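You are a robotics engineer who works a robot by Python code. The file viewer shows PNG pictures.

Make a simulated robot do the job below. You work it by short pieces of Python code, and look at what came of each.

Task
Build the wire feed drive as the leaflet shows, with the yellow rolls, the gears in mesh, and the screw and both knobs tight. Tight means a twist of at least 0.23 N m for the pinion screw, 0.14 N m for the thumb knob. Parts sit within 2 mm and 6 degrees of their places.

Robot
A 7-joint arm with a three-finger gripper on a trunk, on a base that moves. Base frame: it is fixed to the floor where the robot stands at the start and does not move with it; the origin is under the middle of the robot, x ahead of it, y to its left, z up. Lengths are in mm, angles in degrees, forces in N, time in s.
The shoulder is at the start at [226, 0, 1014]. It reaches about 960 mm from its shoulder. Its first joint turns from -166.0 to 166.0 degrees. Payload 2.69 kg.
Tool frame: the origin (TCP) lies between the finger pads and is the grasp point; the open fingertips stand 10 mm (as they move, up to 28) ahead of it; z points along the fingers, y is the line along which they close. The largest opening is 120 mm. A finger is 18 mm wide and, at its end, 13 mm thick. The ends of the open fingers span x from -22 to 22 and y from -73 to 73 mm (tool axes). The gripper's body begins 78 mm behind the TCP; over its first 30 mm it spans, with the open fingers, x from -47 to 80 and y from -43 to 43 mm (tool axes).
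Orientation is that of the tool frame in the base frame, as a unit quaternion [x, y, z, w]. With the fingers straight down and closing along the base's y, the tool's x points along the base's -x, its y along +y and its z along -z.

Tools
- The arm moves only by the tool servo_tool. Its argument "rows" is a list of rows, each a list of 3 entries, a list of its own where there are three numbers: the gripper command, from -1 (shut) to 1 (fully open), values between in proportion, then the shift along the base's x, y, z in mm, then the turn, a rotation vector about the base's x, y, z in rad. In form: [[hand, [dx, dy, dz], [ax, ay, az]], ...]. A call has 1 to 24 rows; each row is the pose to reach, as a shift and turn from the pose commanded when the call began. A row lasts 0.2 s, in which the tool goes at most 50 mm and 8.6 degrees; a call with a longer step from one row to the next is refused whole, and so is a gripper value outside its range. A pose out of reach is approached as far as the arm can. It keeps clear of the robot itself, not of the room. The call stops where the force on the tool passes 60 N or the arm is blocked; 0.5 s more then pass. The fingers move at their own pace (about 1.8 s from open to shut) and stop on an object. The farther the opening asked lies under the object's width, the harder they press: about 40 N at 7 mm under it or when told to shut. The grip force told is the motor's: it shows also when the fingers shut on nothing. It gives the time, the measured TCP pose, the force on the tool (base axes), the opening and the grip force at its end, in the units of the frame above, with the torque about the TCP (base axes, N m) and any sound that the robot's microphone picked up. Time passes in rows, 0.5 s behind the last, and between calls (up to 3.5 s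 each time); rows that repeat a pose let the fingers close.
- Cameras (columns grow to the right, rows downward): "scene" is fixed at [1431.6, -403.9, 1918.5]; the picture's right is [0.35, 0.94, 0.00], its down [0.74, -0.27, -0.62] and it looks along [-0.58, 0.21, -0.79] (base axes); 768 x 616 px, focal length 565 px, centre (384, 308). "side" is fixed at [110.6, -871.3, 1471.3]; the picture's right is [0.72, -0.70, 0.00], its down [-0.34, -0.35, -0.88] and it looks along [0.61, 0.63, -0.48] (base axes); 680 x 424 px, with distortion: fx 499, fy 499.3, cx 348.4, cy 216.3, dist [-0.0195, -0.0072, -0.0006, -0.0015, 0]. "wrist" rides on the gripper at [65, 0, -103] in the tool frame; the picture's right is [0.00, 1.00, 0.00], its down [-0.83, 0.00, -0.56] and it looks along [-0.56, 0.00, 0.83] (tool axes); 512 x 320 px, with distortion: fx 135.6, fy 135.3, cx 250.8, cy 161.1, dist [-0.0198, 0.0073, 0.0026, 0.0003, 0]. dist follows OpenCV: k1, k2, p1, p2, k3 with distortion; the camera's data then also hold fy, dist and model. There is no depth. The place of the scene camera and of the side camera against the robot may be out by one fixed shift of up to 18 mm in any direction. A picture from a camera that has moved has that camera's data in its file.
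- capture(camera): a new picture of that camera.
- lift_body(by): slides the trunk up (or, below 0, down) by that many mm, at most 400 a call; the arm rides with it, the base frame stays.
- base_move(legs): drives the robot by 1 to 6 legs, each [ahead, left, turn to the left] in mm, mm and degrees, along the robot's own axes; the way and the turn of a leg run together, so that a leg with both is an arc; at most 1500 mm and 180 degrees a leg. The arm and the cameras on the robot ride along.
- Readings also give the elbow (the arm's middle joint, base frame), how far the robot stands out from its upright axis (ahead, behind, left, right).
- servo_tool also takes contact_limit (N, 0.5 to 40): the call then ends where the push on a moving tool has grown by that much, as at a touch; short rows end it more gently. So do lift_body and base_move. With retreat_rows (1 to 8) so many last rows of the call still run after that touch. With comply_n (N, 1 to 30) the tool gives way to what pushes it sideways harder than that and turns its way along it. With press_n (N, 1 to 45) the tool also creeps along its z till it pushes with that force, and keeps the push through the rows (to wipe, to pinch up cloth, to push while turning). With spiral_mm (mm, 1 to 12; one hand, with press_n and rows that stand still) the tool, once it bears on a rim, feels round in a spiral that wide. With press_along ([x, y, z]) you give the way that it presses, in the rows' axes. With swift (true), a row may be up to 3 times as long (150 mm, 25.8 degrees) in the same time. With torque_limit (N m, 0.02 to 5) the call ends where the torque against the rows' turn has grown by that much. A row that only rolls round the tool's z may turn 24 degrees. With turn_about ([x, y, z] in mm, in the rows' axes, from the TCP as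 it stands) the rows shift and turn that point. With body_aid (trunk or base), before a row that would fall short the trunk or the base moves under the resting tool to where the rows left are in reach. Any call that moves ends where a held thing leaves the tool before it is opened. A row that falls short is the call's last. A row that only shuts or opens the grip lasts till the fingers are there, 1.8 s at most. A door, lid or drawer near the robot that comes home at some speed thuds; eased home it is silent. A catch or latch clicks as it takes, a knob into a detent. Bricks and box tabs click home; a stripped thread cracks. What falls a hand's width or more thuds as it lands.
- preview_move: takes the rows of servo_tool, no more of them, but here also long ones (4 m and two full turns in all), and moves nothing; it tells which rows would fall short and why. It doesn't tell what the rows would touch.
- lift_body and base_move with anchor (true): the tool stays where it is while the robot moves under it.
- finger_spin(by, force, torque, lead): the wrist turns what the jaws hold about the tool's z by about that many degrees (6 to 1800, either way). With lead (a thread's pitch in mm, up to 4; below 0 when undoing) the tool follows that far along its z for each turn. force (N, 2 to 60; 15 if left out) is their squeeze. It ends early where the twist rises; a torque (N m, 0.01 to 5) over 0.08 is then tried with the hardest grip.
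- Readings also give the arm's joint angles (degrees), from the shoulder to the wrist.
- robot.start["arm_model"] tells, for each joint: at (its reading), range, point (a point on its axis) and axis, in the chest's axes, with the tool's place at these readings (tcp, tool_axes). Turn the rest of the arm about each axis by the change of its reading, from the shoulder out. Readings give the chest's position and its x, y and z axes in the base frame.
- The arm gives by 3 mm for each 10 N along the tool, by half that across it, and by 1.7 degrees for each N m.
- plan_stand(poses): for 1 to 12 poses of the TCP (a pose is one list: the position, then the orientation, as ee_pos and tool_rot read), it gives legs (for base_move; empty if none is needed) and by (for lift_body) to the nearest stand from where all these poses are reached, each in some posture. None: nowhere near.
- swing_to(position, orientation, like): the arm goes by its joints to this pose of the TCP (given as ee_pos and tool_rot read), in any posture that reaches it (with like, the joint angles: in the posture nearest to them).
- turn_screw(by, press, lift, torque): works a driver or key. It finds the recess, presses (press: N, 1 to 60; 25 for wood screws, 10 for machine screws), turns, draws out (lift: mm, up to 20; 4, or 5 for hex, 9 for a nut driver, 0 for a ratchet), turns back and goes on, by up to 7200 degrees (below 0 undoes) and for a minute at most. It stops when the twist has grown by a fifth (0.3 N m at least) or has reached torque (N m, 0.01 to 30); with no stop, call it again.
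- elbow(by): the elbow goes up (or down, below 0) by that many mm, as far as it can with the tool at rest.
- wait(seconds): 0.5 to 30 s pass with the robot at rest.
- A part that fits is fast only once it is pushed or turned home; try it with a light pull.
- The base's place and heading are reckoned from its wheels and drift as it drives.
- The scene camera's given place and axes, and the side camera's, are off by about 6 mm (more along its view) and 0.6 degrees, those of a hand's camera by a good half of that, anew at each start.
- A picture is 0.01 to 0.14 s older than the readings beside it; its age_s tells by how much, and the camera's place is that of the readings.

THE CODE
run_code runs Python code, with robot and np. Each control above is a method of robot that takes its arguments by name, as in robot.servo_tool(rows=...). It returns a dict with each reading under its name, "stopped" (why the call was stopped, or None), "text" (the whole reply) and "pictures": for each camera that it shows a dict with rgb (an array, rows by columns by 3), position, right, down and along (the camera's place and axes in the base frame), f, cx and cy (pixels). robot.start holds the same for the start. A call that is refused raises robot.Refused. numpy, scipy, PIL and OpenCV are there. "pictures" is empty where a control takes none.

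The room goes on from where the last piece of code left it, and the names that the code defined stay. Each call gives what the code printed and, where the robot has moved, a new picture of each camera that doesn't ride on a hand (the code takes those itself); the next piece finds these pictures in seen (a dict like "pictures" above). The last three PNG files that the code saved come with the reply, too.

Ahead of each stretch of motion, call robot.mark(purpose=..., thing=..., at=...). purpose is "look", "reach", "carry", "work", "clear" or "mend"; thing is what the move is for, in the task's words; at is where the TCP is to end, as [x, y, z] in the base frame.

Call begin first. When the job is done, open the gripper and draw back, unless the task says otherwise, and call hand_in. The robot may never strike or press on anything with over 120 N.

Request:
begin()

```text
The code runs in /workdir/runs/start0.
t: 0.0
ee_pos: [485.6, 181.2, 1000.7]
tool_rot: [0.001, 1.0, 0.0, 0.0]
force: [-0.2, -0.2, 0.1]
moment: [-0.03, -0.01, -0.01]
opening: 120.2
grasp_force: 0.2
joint angles: [-100.2, 101.2, 56.3, 126.8, 59.4, 108.7, 144.9]
elbow: [190.9, 347.6, 1103.9]
trunk travel left (down, up): [-591.0, 22.0]
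robot x, y, heading: [-2.4, -1.7, -0.1]
stands out: [535.0, 306.0, 423.0, 306.0]
chest position: [125.5, 0.2, 1014.0]
chest axes: [[1.0, 0.0, 0.0], [0.0, 1.0, 0.0], [0.0, 0.0, 1.0]]
at 0 s; pictures: scene, side
```

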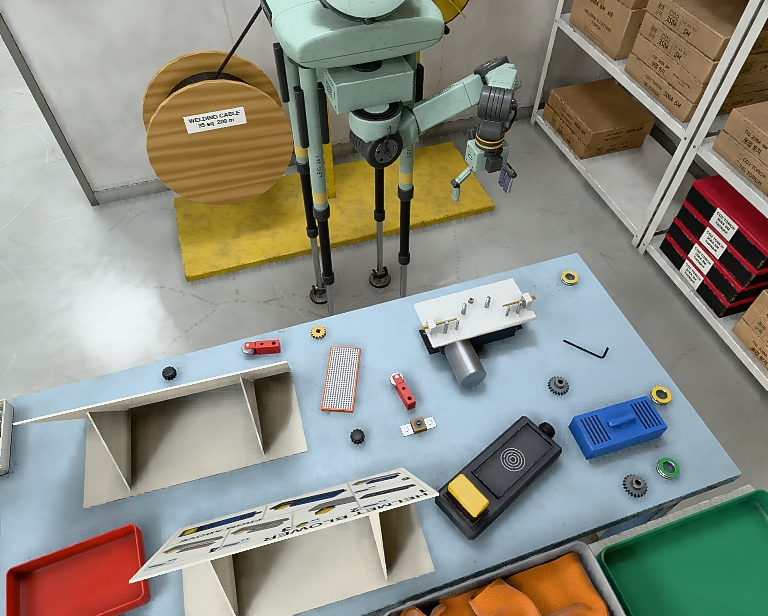

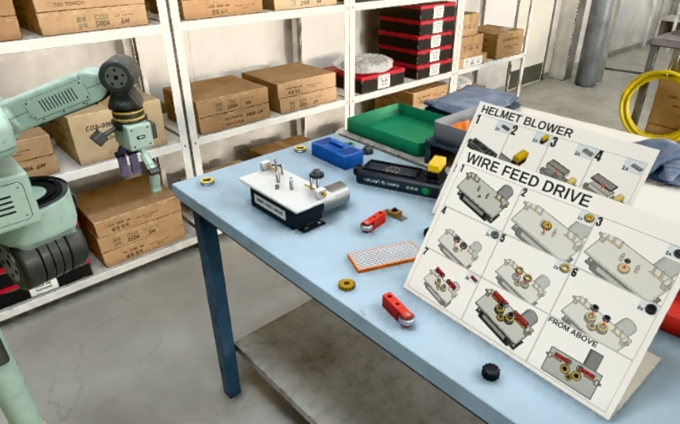

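```python
from PIL import Image
import cv2, json
print(robot.start.keys())
for k,v in robot.start.items():
    if k not in('pictures',): print(k, v)
P=robot.start['pictures']
for k,v in P.items():
    print(k,{a:(b if a!='rgb' else b.shape) for a,b in v.items()})
def crop(img,box,scale,name):
    x0,y0,x1,y1=box
    im=Image.fromarray(img[y0:y1,x0:x1]).resize((int((x1-x0)*scale),int((y1-y0)*scale)),Image.LANCZOS)
    im.save(name)
crop(P['side']['rgb'],(400,140,680,424),4,'a.png')
crop(P['scene']['rgb'],(380,250,700,510),4,'b.png')
w=robot.capture(camera='wrist')
print(w.keys())
print({a:(b if a!='rgb' else b.shape) for a,b in w['pictures']['wrist'].items()})
crop(w['pictures']['wrist']['rgb'],(0,0,512,320),2,'c.png')
```

```text
dict_keys(['stopped', 'text', 't', 'ee_pos', 'tool_rot', 'force', 'moment', 'opening', 'grasp_force', 'joint angles', 'elbow', 'trunk travel left (down, up)', 'robot x, y, heading', 'stands out', 'chest position', 'chest axes', 'pictures', 'arm_model'])
stopped None
text t: 0.0
ee_pos: [485.6, 181.2, 1000.7]
tool_rot: [0.001, 1.0, 0.0, 0.0]
force: [-0.2, -0.2, 0.1]
moment: [-0.03, -0.01, -0.01]
opening: 120.2
grasp_force: 0.2
joint angles: [-100.2, 101.2, 56.3, 126.8, 59.4, 108.7, 144.9]
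elbow: [190.9, 347.6, 1103.9]
trunk travel left (down, up): [-591.0, 22.0]
robot x, y, heading: [-2.4, -1.7, -0.1]
stands out: [535.0, 306.0, 423.0, 306.0]
chest position: [125.5, 0.2, 1014.0]
chest axes: [[1.0, 0.0, 0.0], [0.0, 1.0, 0.0], [0.0, 0.0, 1.0]]
t 0.0
ee_pos [485.6, 181.2, 1000.7]
tool_rot [0.001, 1.0, 0.0, 0.0]
force [-0.2, -0.2, 0.1]
moment [-0.03, -0.01, -0.01]
opening 120.2
grasp_force 0.2
joint angles [-100.2, 101.2, 56.3, 126.8, 59.4, 108.7, 144.9]
elbow [190.9, 347.6, 1103.9]
trunk travel left (down, up) [-591.0, 22.0]
robot x, y, heading [-2.4, -1.7, -0.1]
stands out [535.0, 306.0, 423.0, 306.0]
chest position [125.5, 0.2, 1014.0]
chest axes [[1.0, 0.0, 0.0], [0.0, 1.0, 0.0], [0.0, 0.0, 1.0]]
arm_model {'at': [-100.23, 101.23, 56.27, 126.75, 59.42, 108.66, 144.92], 'range': [[-164.0, 164.0], [-66.0, 124.0], [-147.0, 147.0], [2.0, 147.0], [-164.0, 164.0], [-115.0, 115.0], [-172.0, 172.0]], 'point': [[100.0, 0.0, 100.0], [100.0, 0.0, 0.0], [81.2, 104.2, 21.0], [66.8, 348.9, 89.3], [168.9, 314.4, 143.2], [358.7, 181.1, 221.5], [358.7, 181.1, 151.5]], 'axis': [[0.0, 0.0, -1.0], [0.9841, 0.1777, 0.0], [-0.1743, 0.9653, 0.1947], [0.5177, 0.258, -0.8157], [0.7754, -0.5445, 0.3199], [0.5747, 0.8184, 0.0], [0.0, 0.0, -1.0]], 'slides': [False, False, False, False, False, False, False], 'tcp': [358.7, 181.1, -13.9], 'tool_axes': [[-1.0, 0.0, 0.0], [0.0, 1.0, 0.0], [0.0, 0.0, -1.0]]}
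scene {'position': array([1431.6, -403.9, 1918.5]), 'right': array([0.3465, 0.938 , 0.    ]), 'down': array([ 0.738 , -0.2726, -0.6173]), 'along': array([-0.5791,  0.2139, -0.7867]), 'f': 565.3, 'cx': 384.0, 'cy': 308.0, 'age_s': 0.099, 'rgb': (616, 768, 3)}
wrist {'position': array([ 419.8,  181.6, 1102.9]), 'right': array([-5.e-03,  1.e+00,  1.e-04]), 'down': array([0.8318, 0.0041, 0.555 ]), 'along': array([ 0.555 ,  0.0029, -0.8318]), 'f': 135.6, 'cx': 250.8, 'cy': 161.1, 'fy': 135.3, 'dist': array([-0.0198,  0.0073,  0.0026,  0.0003,  0.    ]), 'model': 'radial', 'age_s': 0.025, 'rgb': (320, 512, 3)}
side {'position': array([ 110.6, -871.3, 1471.3]), 'right': array([ 0.7169, -0.6971,  0.    ]), 'down': array([-0.3367, -0.3462, -0.8757]), 'along': array([ 0.6105,  0.6278, -0.4829]), 'f': 499.0, 'cx': 348.4, 'cy': 216.3, 'fy': 499.3, 'dist': array([-0.0195, -0.0072, -0.0006, -0.0015,  0.    ]), 'model': 'radial', 'age_s': 0.072, 'rgb': (424, 680, 3)}
dict_keys(['stopped', 'text', 'taken', 'pictures'])
{'position': array([ 419.8,  181.6, 1102.9]), 'right': array([-5.e-03,  1.e+00,  1.e-04]), 'down': array([0.8318, 0.0041, 0.555 ]), 'along': array([ 0.555 ,  0.0029, -0.8318]), 'f': 135.6, 'cx': 250.8, 'cy': 161.1, 'fy': 135.3, 'dist': array([-0.0198,  0.0073,  0.0026,  0.0003,  0.    ]), 'model': 'radial', 'age_s': 0.025, 'rgb': (320, 512, 3)}
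at 0 s; pictures: a.png, b.png, c.png
```

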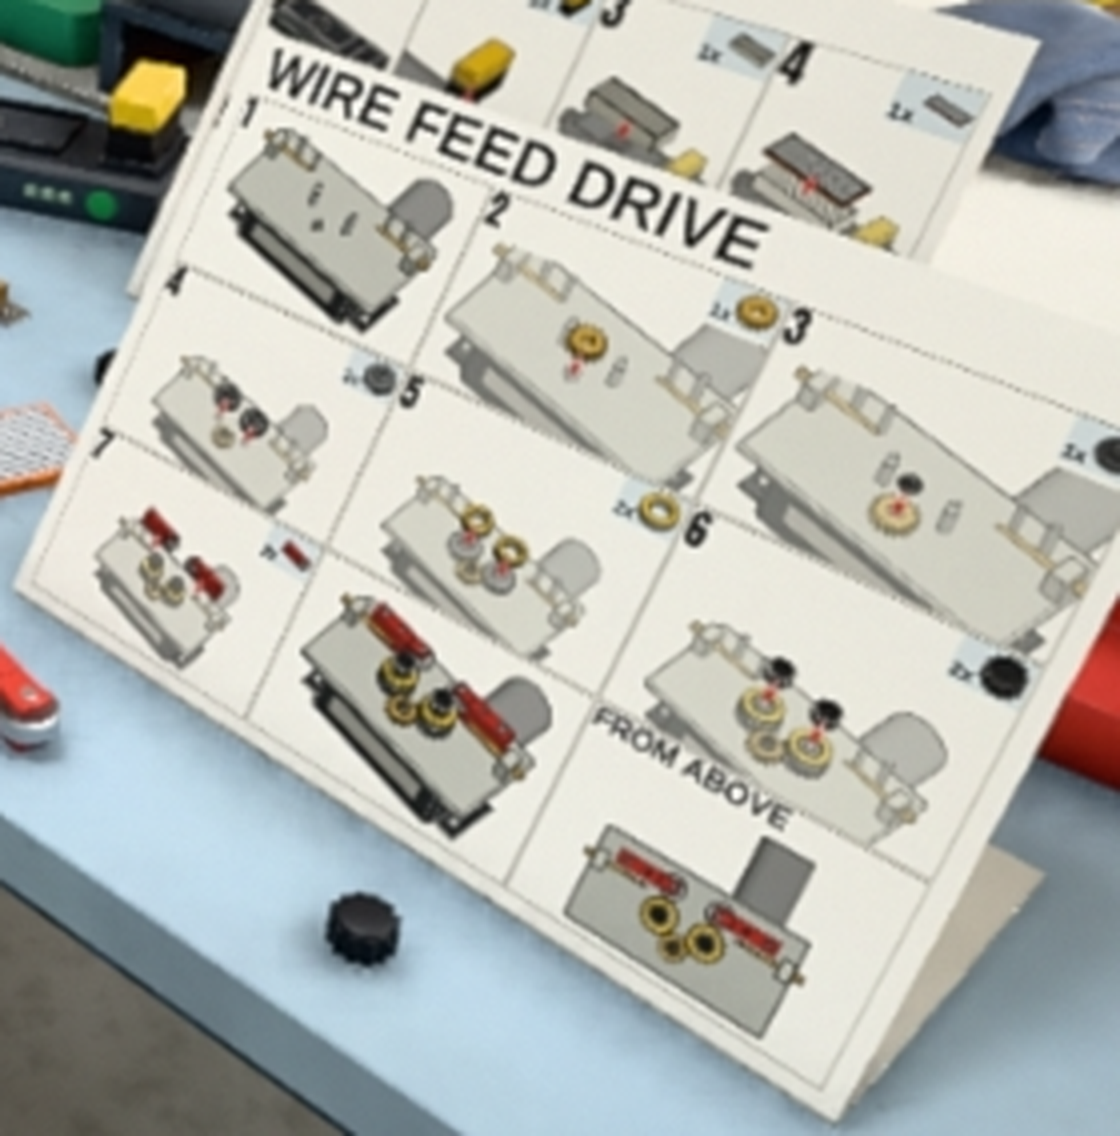

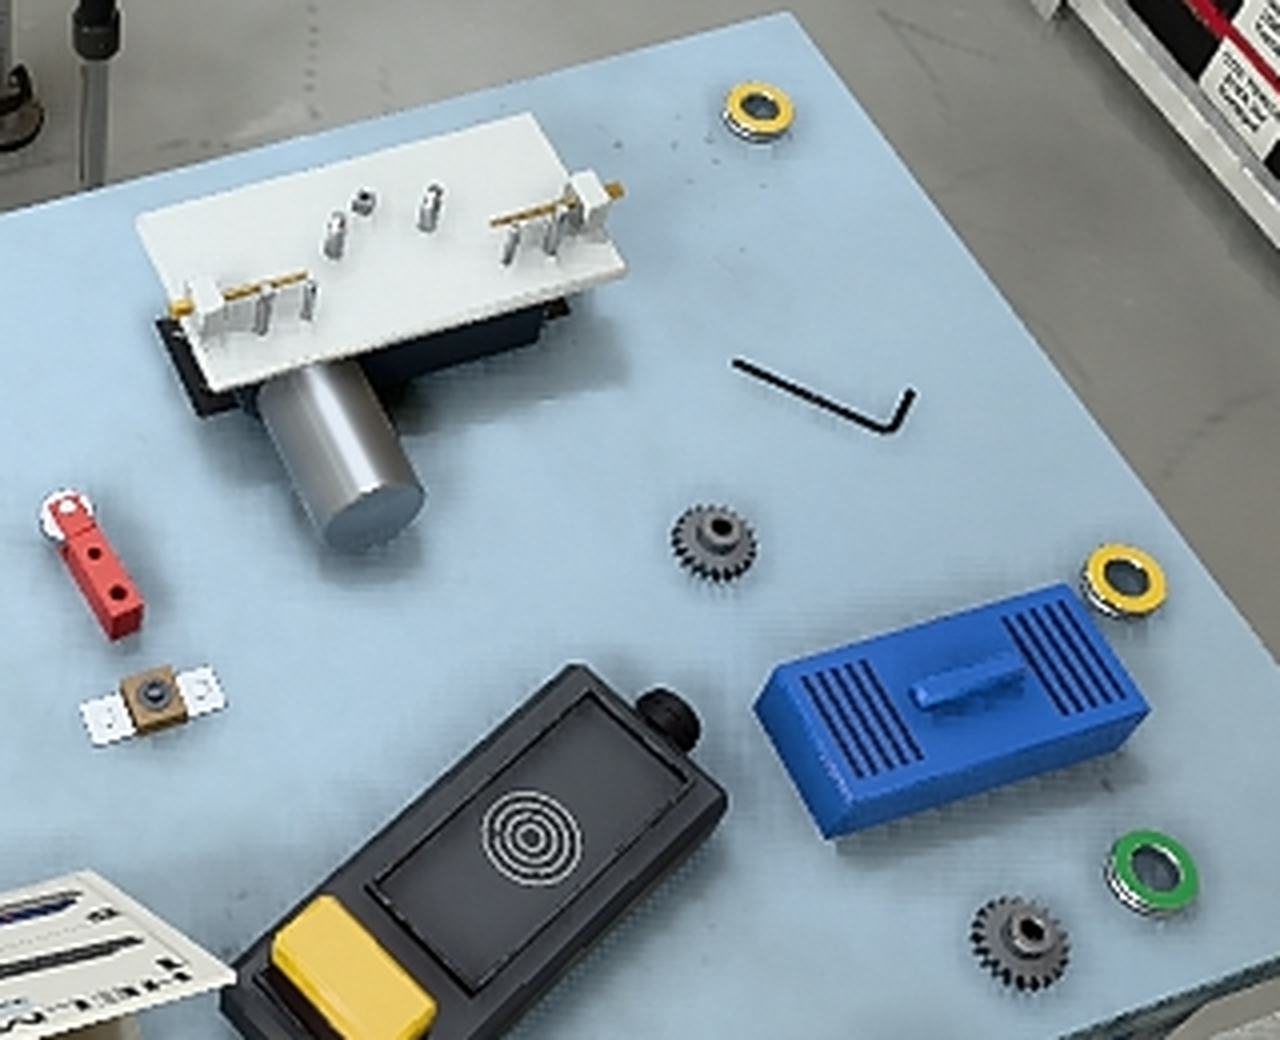

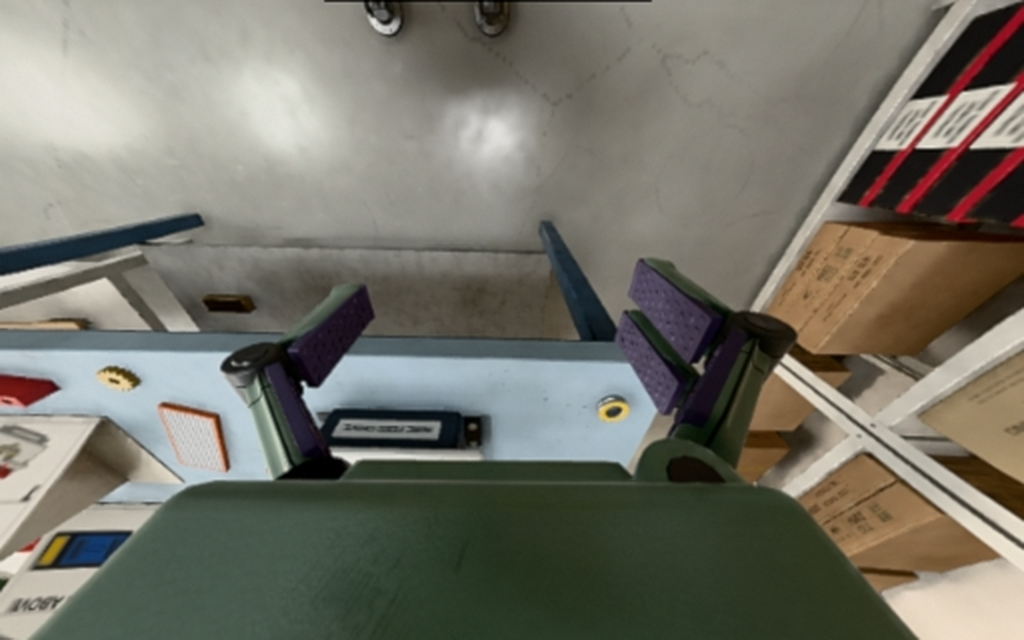

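```python
def avg(cam,n=8):
    ims=[];p=None
    for i in range(n):
        p=robot.capture(camera=cam)['pictures'][cam]; ims.append(p['rgb'].astype(float))
    q=dict(p); q['rgb']=np.clip(np.mean(ims,0),0,255).astype(np.uint8); 
    return q
S=avg('side',8); C=avg('scene',8)
S0=S;C0=C
src=np.float32([[467,151],[700,222],[609,421],[404,287]])
# rectify leaflet
src=np.float32([[400+262/4,140+100/4],[400+785/4,140+305/4],[400+505/4,140+885/4],[400+38/4,140+578/4]])
dst=np.float32([[40,60],[40+2*480,60],[40+2*480,60+3*360],[40,60+3*360]])
H=cv2.getPerspectiveTransform(src,dst)
im=cv2.warpPerspective(S['rgb'],H,(1540,1200),flags=cv2.INTER_CUBIC)
Image.fromarray(im).save('a.png')
crop(S['rgb'],(180,130,460,340),5,'b.png')
crop(C['rgb'],(140,290,460,470),4.5,'c.png')
```

```text
at 0 s; pictures: a.png, b.png, c.png
```

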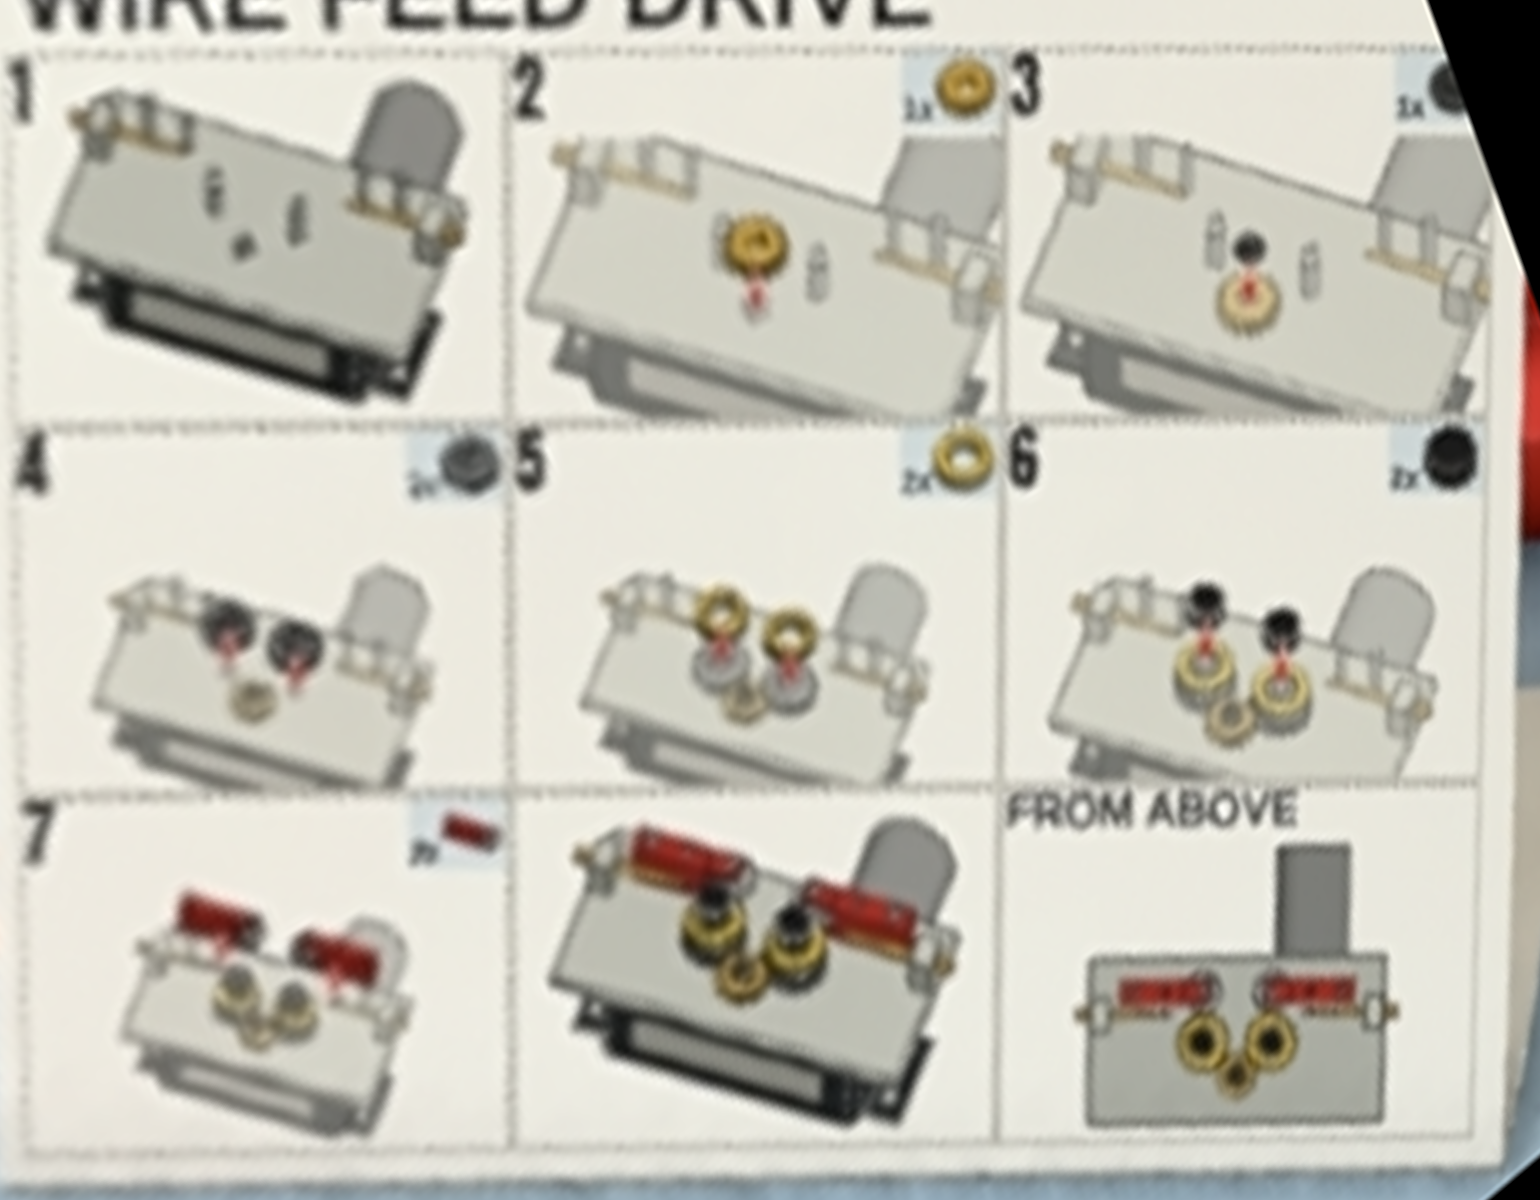

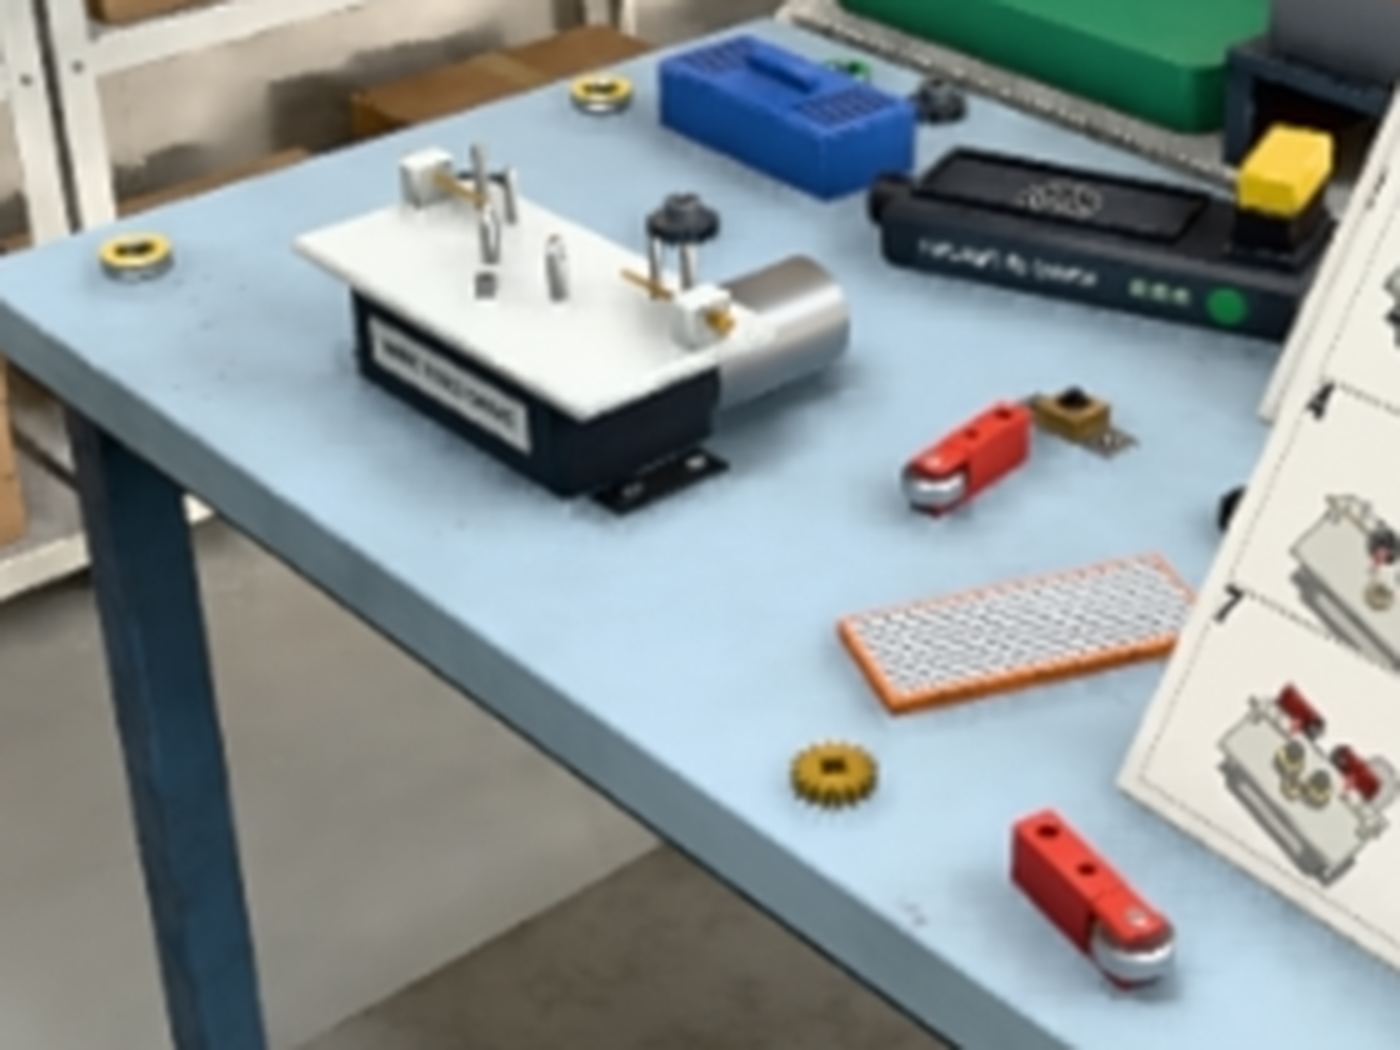

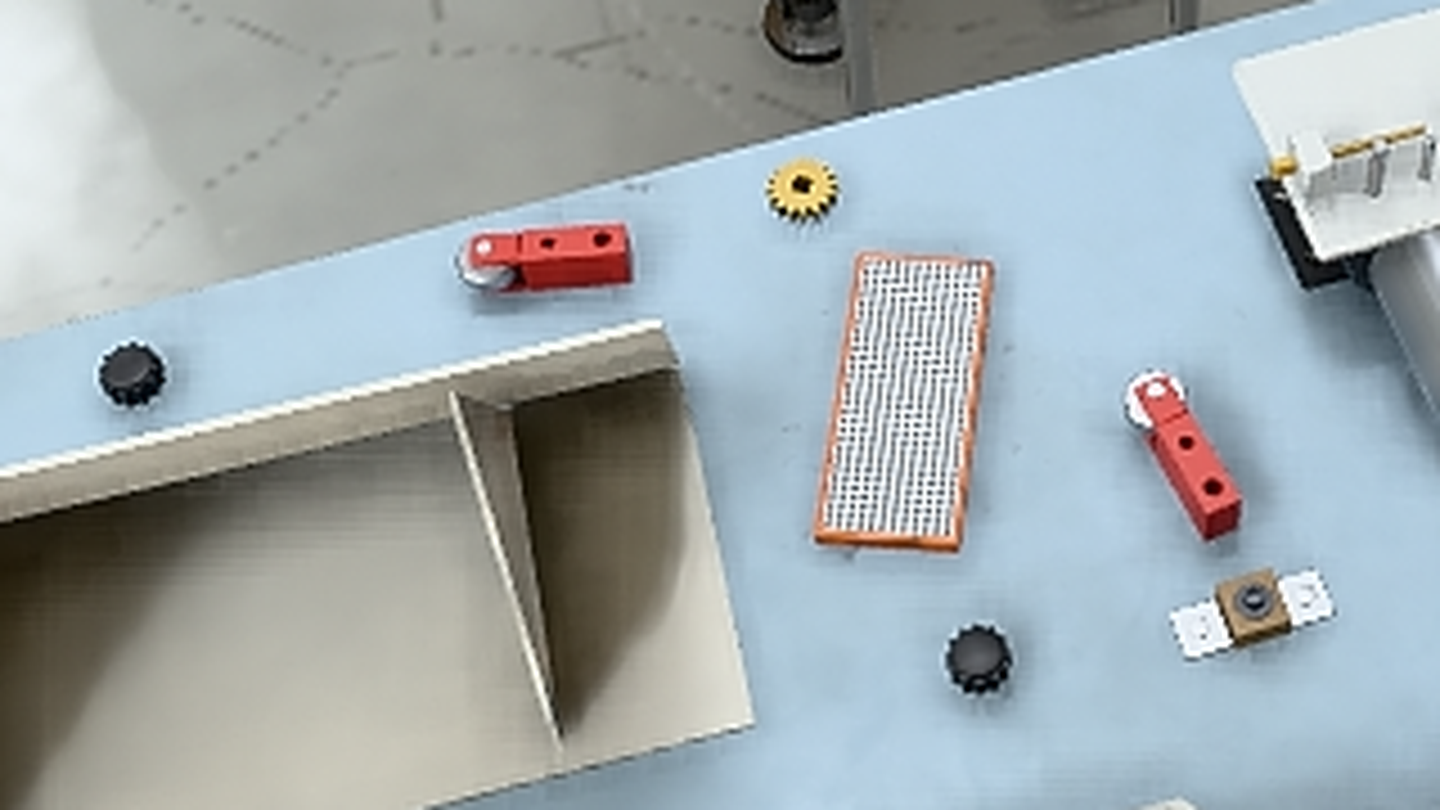

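```python
from scipy.spatial.transform import Rotation as Rot
from PIL import ImageDraw
def Kd(p):
    K=np.array([[p['f'],0,p['cx']],[0,p.get('fy',p['f']),p['cy']],[0,0,1.]])
    d=np.array(p.get('dist',np.zeros(5)),float)
    return K,d
def Rm(p): return np.array([p['right'],p['down'],p['along']],float)
def ray(p,uv):
    K,d=Kd(p)
    xy=cv2.undistortPointsIter(np.array(uv,float).reshape(1,1,2),K,d,None,None,(3,100,1e-10)).ravel()
    v=Rm(p).T@np.array([xy[0],xy[1],1]); return np.array(p['position'],float),v/np.linalg.norm(v)
def proj(p,X):
    K,d=Kd(p); X=np.atleast_2d(np.array(X,float))
    Xc=(X-p['position'])@Rm(p).T
    uv,_=cv2.projectPoints(Xc,np.zeros(3),np.zeros(3),K,d)
    return uv.reshape(-1,2) if len(X)>1 else uv.ravel()
def onz(p,uv,z):
    o,v=ray(p,uv); return o+v*(z-o[2])/v[2]
def tri(obs):
    A=np.zeros((3,3));b=np.zeros(3);rs=[]
    for p,uv in obs:
        o,v=ray(p,uv);M=np.eye(3)-np.outer(v,v);A+=M;b+=M@o;rs.append((o,M))
    X=np.linalg.solve(A,b)
    return X,[float(np.linalg.norm(M@(X-o))) for o,M in rs]
def zoom(p,c,half,scale,name=None,pts=None,grid=10):
    img=p['rgb'] if isinstance(p,dict) else p
    if np.isscalar(half): half=(half,half)
    x0=int(round(c[0]-half[0]));y0=int(round(c[1]-half[1]));w=int(2*half[0]);h=int(2*half[1])
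    M=np.array([[scale,0,(-x0+0.5)*scale-0.5],[0,scale,(-y0+0.5)*scale-0.5]])
    im=cv2.warpAffine(img,M,(int(w*scale),int(h*scale)),flags=cv2.INTER_CUBIC)
    im=Image.fromarray(im);D=ImageDraw.Draw(im)
    T=lambda u,v:((u-x0+0.5)*scale-0.5,(v-y0+0.5)*scale-0.5)
    if grid:
        for u in range((x0//grid+1)*grid,x0+w,grid):
            x,_=T(u,0);D.line([x,0,x,8],fill=(255,0,255));D.text((x+2,8),str(u),fill=(255,0,255))
            for v in range((y0//grid+1)*grid,y0+h,grid):
                x,y=T(u,v);D.point([x,y],fill=(255,0,255));D.point([x+1,y],fill=(255,0,255));D.point([x,y+1],fill=(255,0,255))
        for v in range((y0//grid+1)*grid,y0+h,grid):
            _,y=T(0,v);D.line([0,y,8,y],fill=(255,0,255));D.text((10,y-4),str(v),fill=(255,0,255))
    if pts is not None:
        for u,v in np.array(pts).reshape(-1,2):
            x,y=T(u,v);D.ellipse([x-1.2,y-1.2,x+1.2,y+1.2],fill=(0,255,0))
    if name: im.save(name)
    return im
def tile(ims,cols,name):
    w=max(i.width for i in ims);h=max(i.height for i in ims);rows=(len(ims)+cols-1)//cols
    T=Image.new('RGB',(w*cols,h*rows))
    for k,i in enumerate(ims):T.paste(i,((k%cols)*w,(k//cols)*h))
    T.save(name)
np.set_printoptions(precision=2,suppress=True,linewidth=150)
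zoom(C,(476,315),(66,44),11,'a.png')
zoom(S,(288,185),(56,36),13,'b.png')
tile([zoom(C,c,15,12,grid=5) for c in [(318,332),(169,373),(569,278),(419,424)]]+[zoom(S,c,15,12,grid=5) for c in [(347,285),(491,372),(207,181),(395,213)]],4,'c.png')
```

```text
at 0 s; pictures: a.png, b.png, c.png
```

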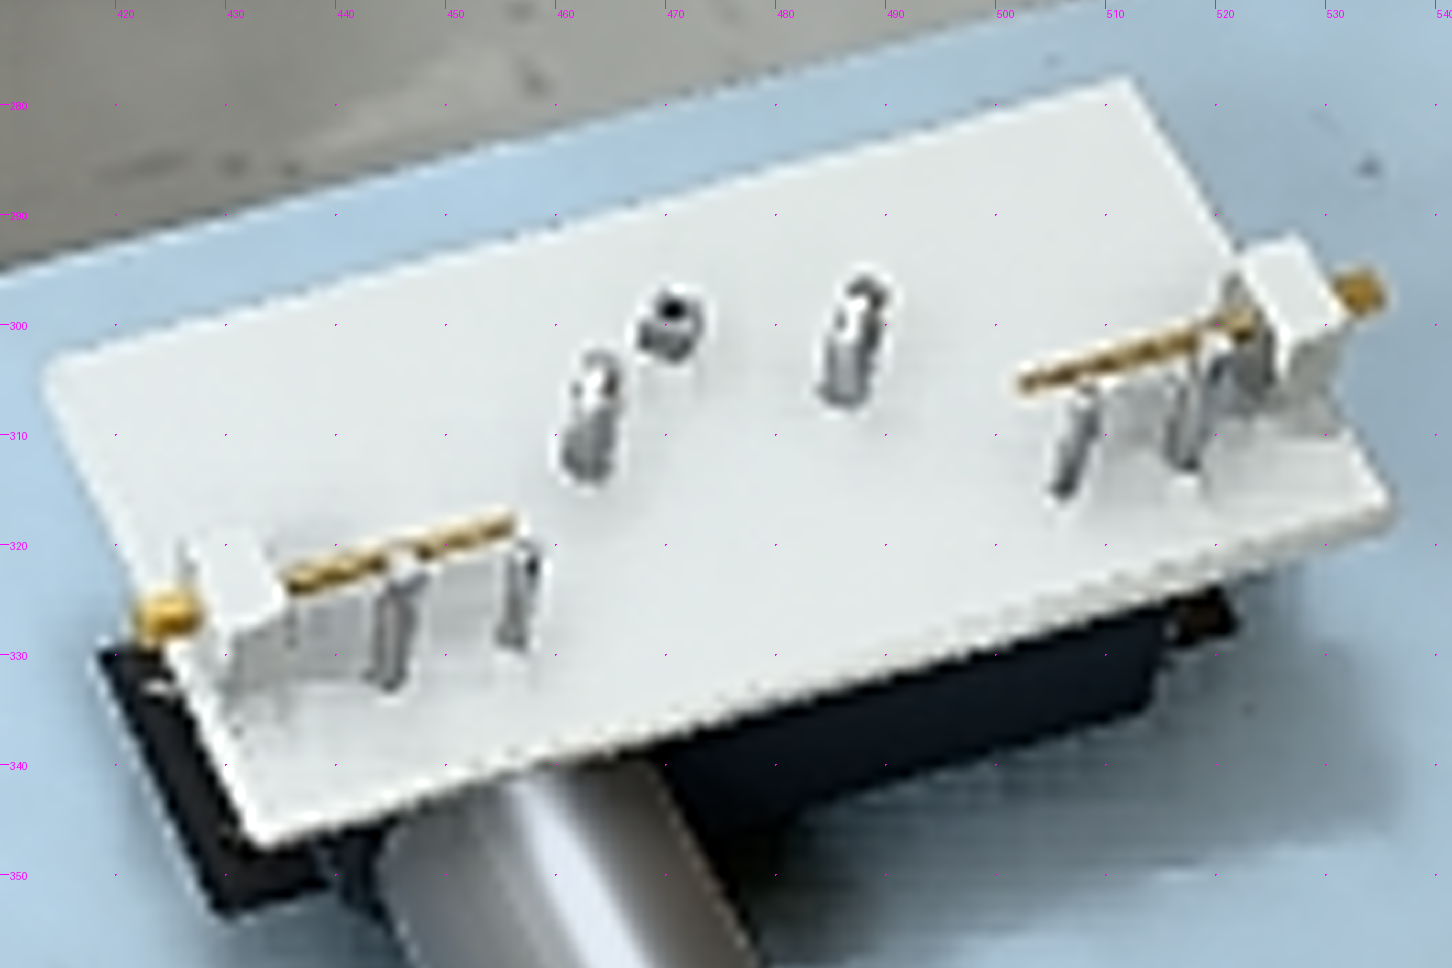

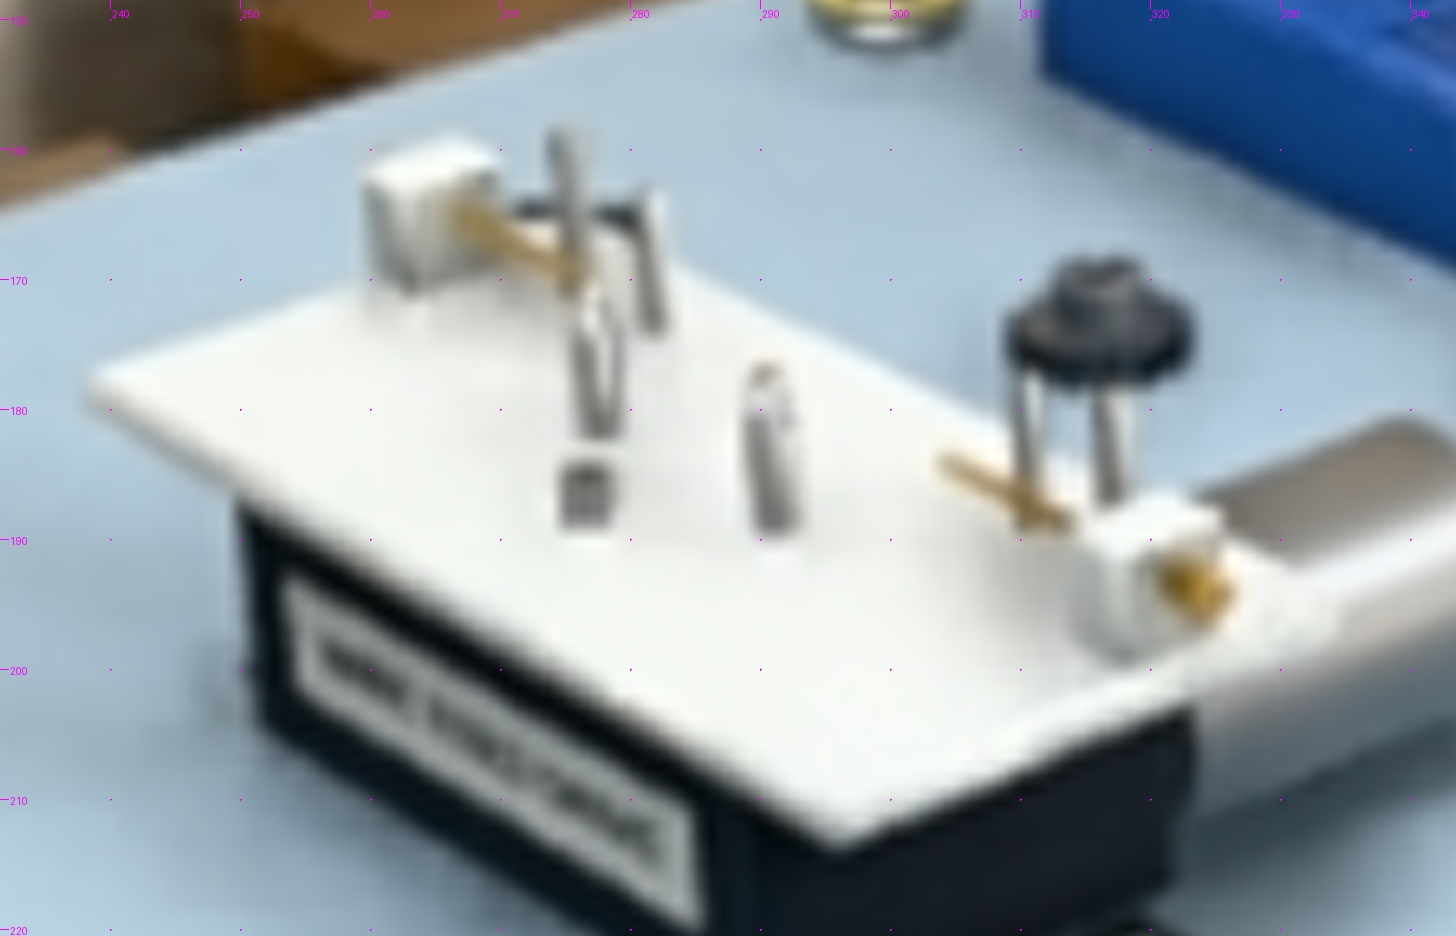

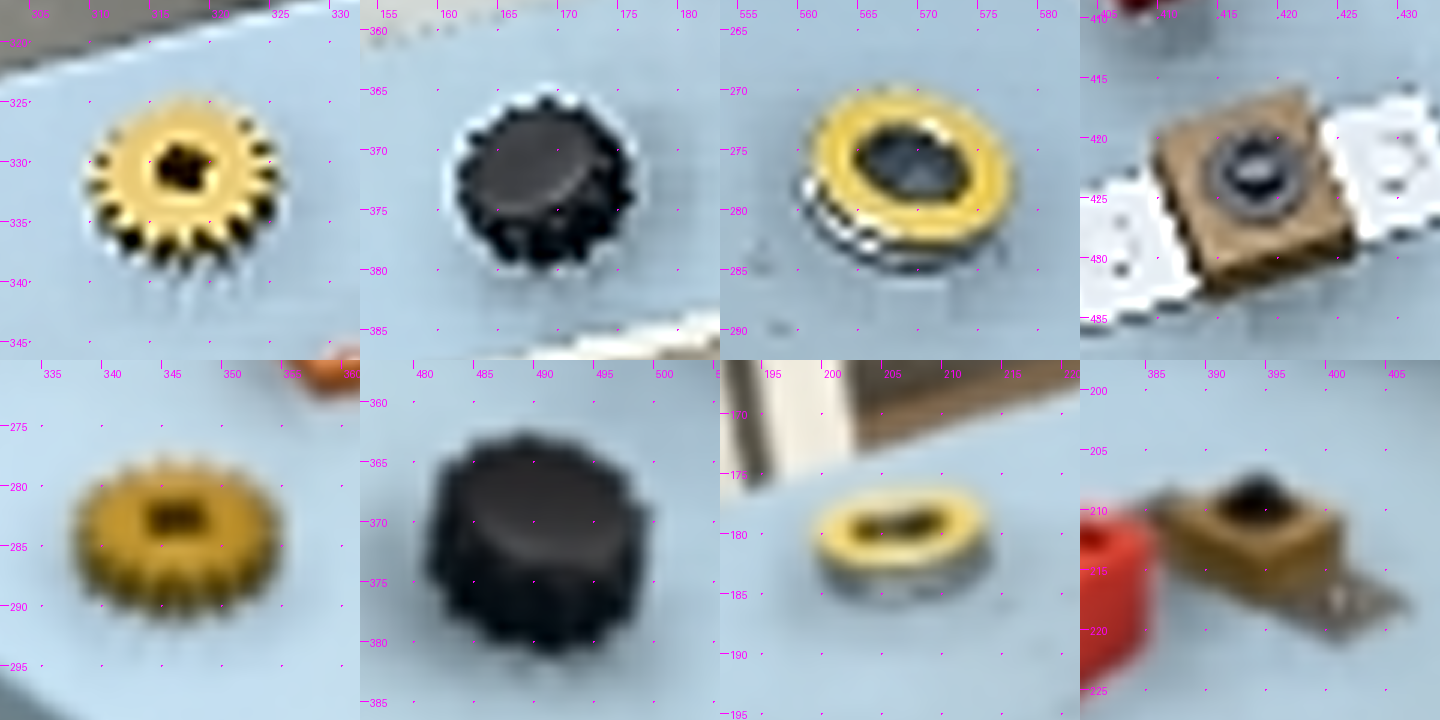

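```python
pairs={
'pinion top':((317.7,330.6),(346.2,282.6)),
'knob1 top':((167.8,371.2),(490.2,368.5)),
'roll1 top':((569.5,276.2),(206.4,179.3)),
'screw top':((418.2,422.3),(394.3,208)),
'plate c1':((413,303.5),(296,212)),
'plate c2':((512,277.3),(237.5,177.5)),
'shaft top':((470.7,298.6),(276.5,184.5)),
'axleR top':((464,303.5),(290.3,177)),
'axleR bot':((462.8,312.5),(291.3,188.7)),
'axleL bot':((486.2,305.9),(277.8,181.5)),
'tubeR tip':((456,318),(304,183.8)),
'table corner':((577.5,253),(172,184)),
}
for k,(a,b) in pairs.items():
    X,e=tri([(C,a),(S,b)]);print(k,X,np.round(e,1))
tile([zoom(C,c,25,7,grid=5) for c in [(262,347),(403,391),(586,348),(558,385)]]+[zoom(S,c,25,7,grid=5) for c in [(398,310),(373,221),(280,165),(316,174)]],4,'a.png')
tile([zoom(C,c,16,11,grid=5) for c in [(661,395),(635,485),(668,468),(357,436)]]+[zoom(S,c,16,11,grid=5) for c in [(300,148),(367,150),(349,145),(427,232)]],4,'b.png')
tile([zoom(C,(485,170),(50,55),7),zoom(S,(140,155),(50,55),7)],2,'c.png')
```

```text
pinion top [ 672.23 -285.46  873.04] [1.6 1.6]
knob1 top [ 669.55 -617.22  881.46] [0.9 0.9]
roll1 top [726.49 343.23 874.17] [1.2 1.2]
screw top [ 966.57 -158.1   883.45] [1.2 1.2]
plate c1 [719.03 -72.96 934.16] [1.9 1.9]
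plate c2 [726.   171.81 936.31] [0.5 0.5]
shaft top [758.8   48.89 947.64] [0.2 0.2]
axleR top [780.95  19.72 969.86] [0.4 0.4]
axleR bot [781.68  20.11 938.33] [0. 0.]
axleL bot [783.04  76.38 938.62] [0. 0.]
tubeR tip [800.74  -6.77 954.39] [0. 0.]
table corner [654.52 415.87 858.78] [0.8 0.8]
at 0 s; pictures: a.png, b.png, c.png
```

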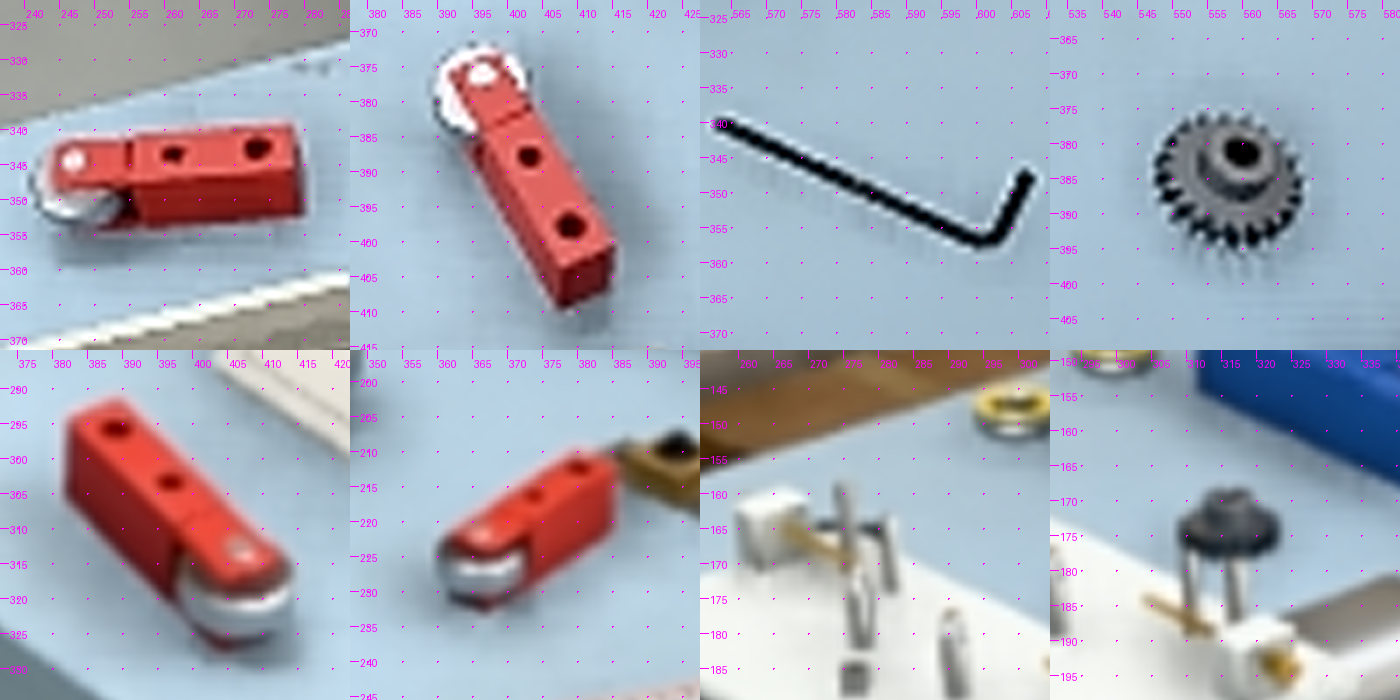

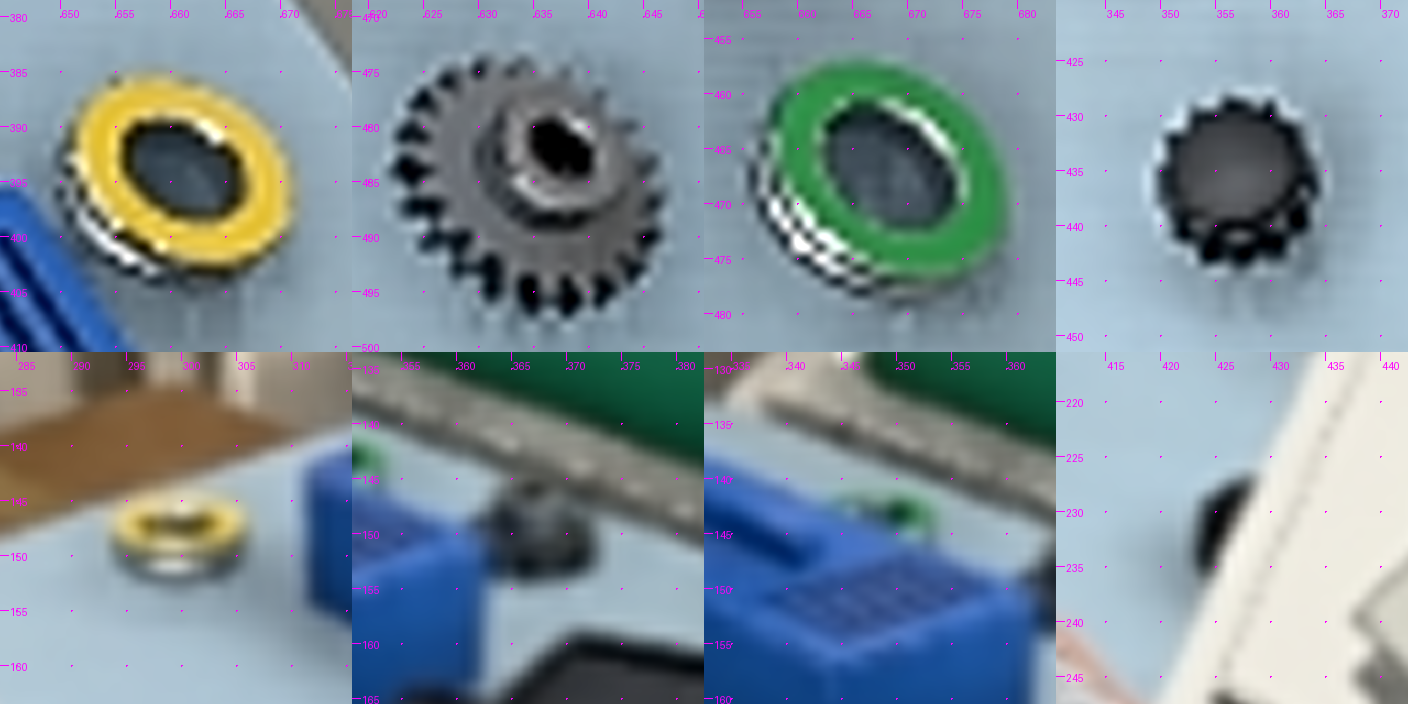

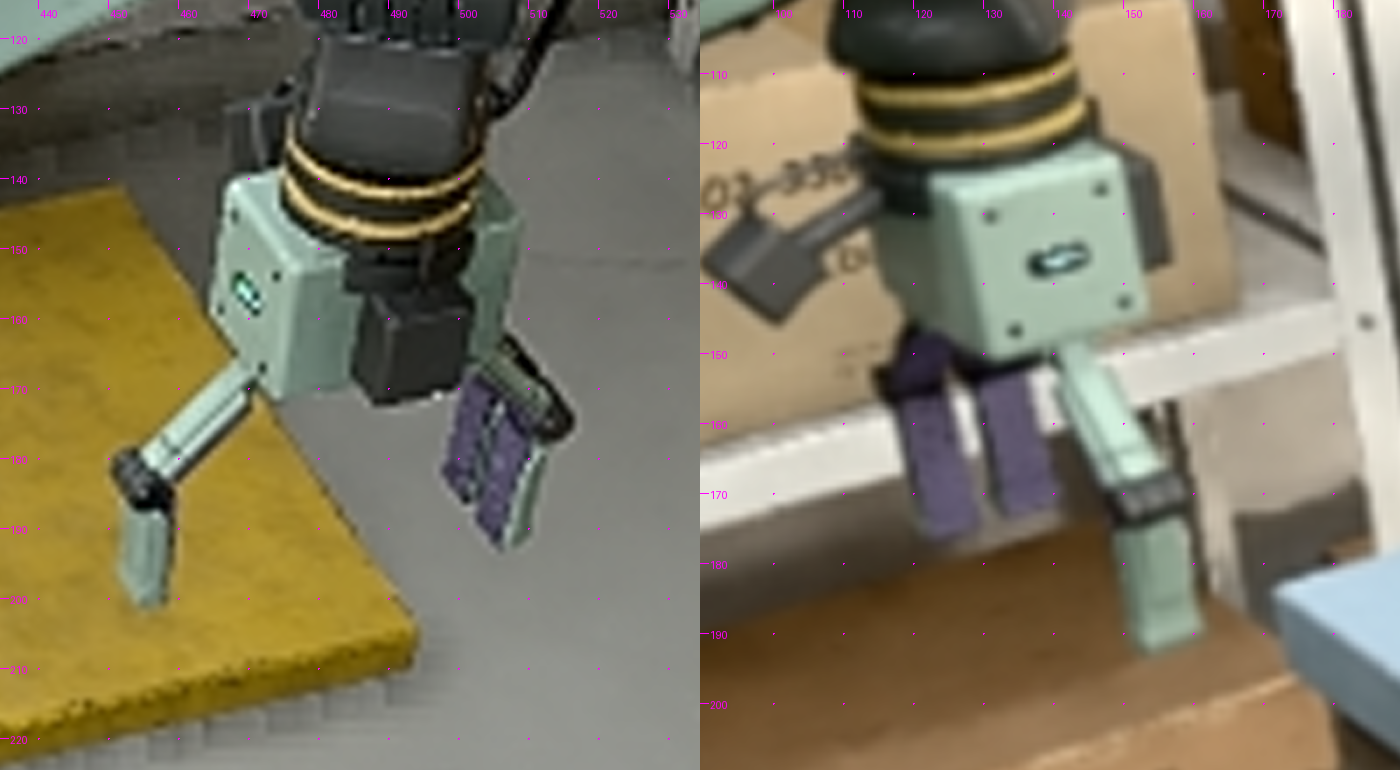

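```python
pairs.update({
'arm1 big':((272.6,342.6),(389,295.6)),
'arm1 small':((261.3,343.4),(396.8,303.3)),
'arm1 rivet':((247,344.5),(406.8,312.7)),
'arm2 big':((409,397.7),(380.3,212.3)),
'arm2 small':((403,387.8),(373.7,216.3)),
'arm2 rivet':((396.3,376),(366.3,221.4)),
'gear1 top':((559.9,381.3),(316,169.3)),
'gear2 top':((637.5,481.9),(367.3,146.3)),
'roll2 top':((661.2,393.9),(299.8,147.2)),
'leaf1 topL':((288,362.5),(467,148.5)),
'leaf2 topL':((403,467),(479,100)),
'finger1 tip':((455.3,200.6),(156,191)),
'finger2 tip':((507,192),(124.5,175.5)),
'led':((469.5,156.5),(140.8,136.5)),
})
PT={}
for k,(a,b) in pairs.items():
    X,e=tri([(C,a),(S,b)]);PT[k]=X;print(k,X,np.round(e,1))
for k,uv,z in [('key tip',(563,339.8),864),('key corner',(602,357.6),864),('key short',(607.5,347),864),('knob2',(356.8,434.6),882),('leaf1 bot',(291,372),862),('blue1',(575,417),900),('blue2',(647,396),900),('blue3',(667,427),900),('blue4',(593,450),900)]:
    PT[k]=onz(C,uv,z);print(k,PT[k])
print(onz(S,(404,287),862),onz(S,(609,421),862), onz(C,(14,422),PT['leaf1 topL'][2]))
print('table edge',onz(C,(300,323.5),860),onz(C,(100,376),860))
q=[0,1,0,0]
poses=[list(PT[k]+[0,0,15])+q for k in ['pinion top','screw top','shaft top','gear1 top','gear2 top','roll1 top','roll2 top','knob1 top','knob2','arm1 small','arm2 small']]
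poses=[[float(x) for x in p] for p in poses]
print(robot.plan_stand(poses=poses))
print(robot.plan_stand(poses=poses[:4]))
```

```text
pinion top [ 672.23 -285.46  873.04] [1.6 1.6]
knob1 top [ 669.55 -617.22  881.46] [0.9 0.9]
roll1 top [726.49 343.23 874.17] [1.2 1.2]
screw top [ 966.57 -158.1   883.45] [1.2 1.2]
plate c1 [719.03 -72.96 934.16] [1.9 1.9]
plate c2 [726.   171.81 936.31] [0.5 0.5]
shaft top [758.8   48.89 947.64] [0.2 0.2]
axleR top [780.95  19.72 969.86] [0.4 0.4]
axleR bot [781.68  20.11 938.33] [0. 0.]
axleL bot [783.04  76.38 938.62] [0. 0.]
tubeR tip [800.74  -6.77 954.39] [0. 0.]
table corner [654.52 415.87 858.78] [0.8 0.8]
arm1 big [ 683.03 -389.71  892.44] [1.4 1.4]
arm1 small [ 676.56 -413.97  892.1 ] [1.9 1.9]
arm1 rivet [ 668.86 -444.11  892.53] [2. 2.]
arm2 big [ 913.18 -157.69  891.77] [0. 0.]
arm2 small [ 887.03 -160.48  891.64] [0.3 0.3]
arm2 rivet [ 856.32 -164.22  891.74] [0.7 0.7]
gear1 top [982.33 159.08 884.7 ] [1.9 1.9]
gear2 top [1222.34  180.78  886.11] [2.5 2.5]
roll2 top [1077.48  349.15  874.75] [3.1 3.1]
leaf1 topL [ 901.6  -380.57 1123.86] [3.7 3.7]
leaf2 topL [1138.28 -262.41 1144.23] [6. 6.]
finger1 tip [494.69 128.81 991.  ] [0.7 0.7]
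finger2 tip [489.01 278.99 976.96] [6.7 6.7]
led [ 493.65  151.05 1112.74] [1.2 1.2]
key tip [882.33 232.3  864.  ]
key corner [954.15 287.98 864.  ]
key short [934.17 315.74 864.  ]
knob2 [ 949.18 -283.19  882.  ]
leaf1 bot [ 750.09 -368.47  862.  ]
blue1 [1072.06  133.91  900.  ]
blue2 [1082.01  297.4   900.  ]
blue3 [1153.51  291.77  900.  ]
blue4 [1144.34  128.42  900.  ]
[ 755.74 -368.53  862.  ] [ 722.47 -788.62  862.  ] [ 858.58 -800.71 1123.86]
table edge [ 627.67 -315.59  860.  ] [ 614.75 -760.6   860.  ]
{'stopped': None, 'text': 'legs: [[375.0, 0.0, 0.0]]\nby: -100.0', 'legs': [[375.0, 0.0, 0.0]], 'by': -100.0, 'pictures': {}}
{'stopped': None, 'text': 'legs: [[225.0, 0.0, 0.0]]\nby: 0.0', 'legs': [[225.0, 0.0, 0.0]], 'by': 0.0, 'pictures': {}}
at 0 s; pictures: scene, side
```

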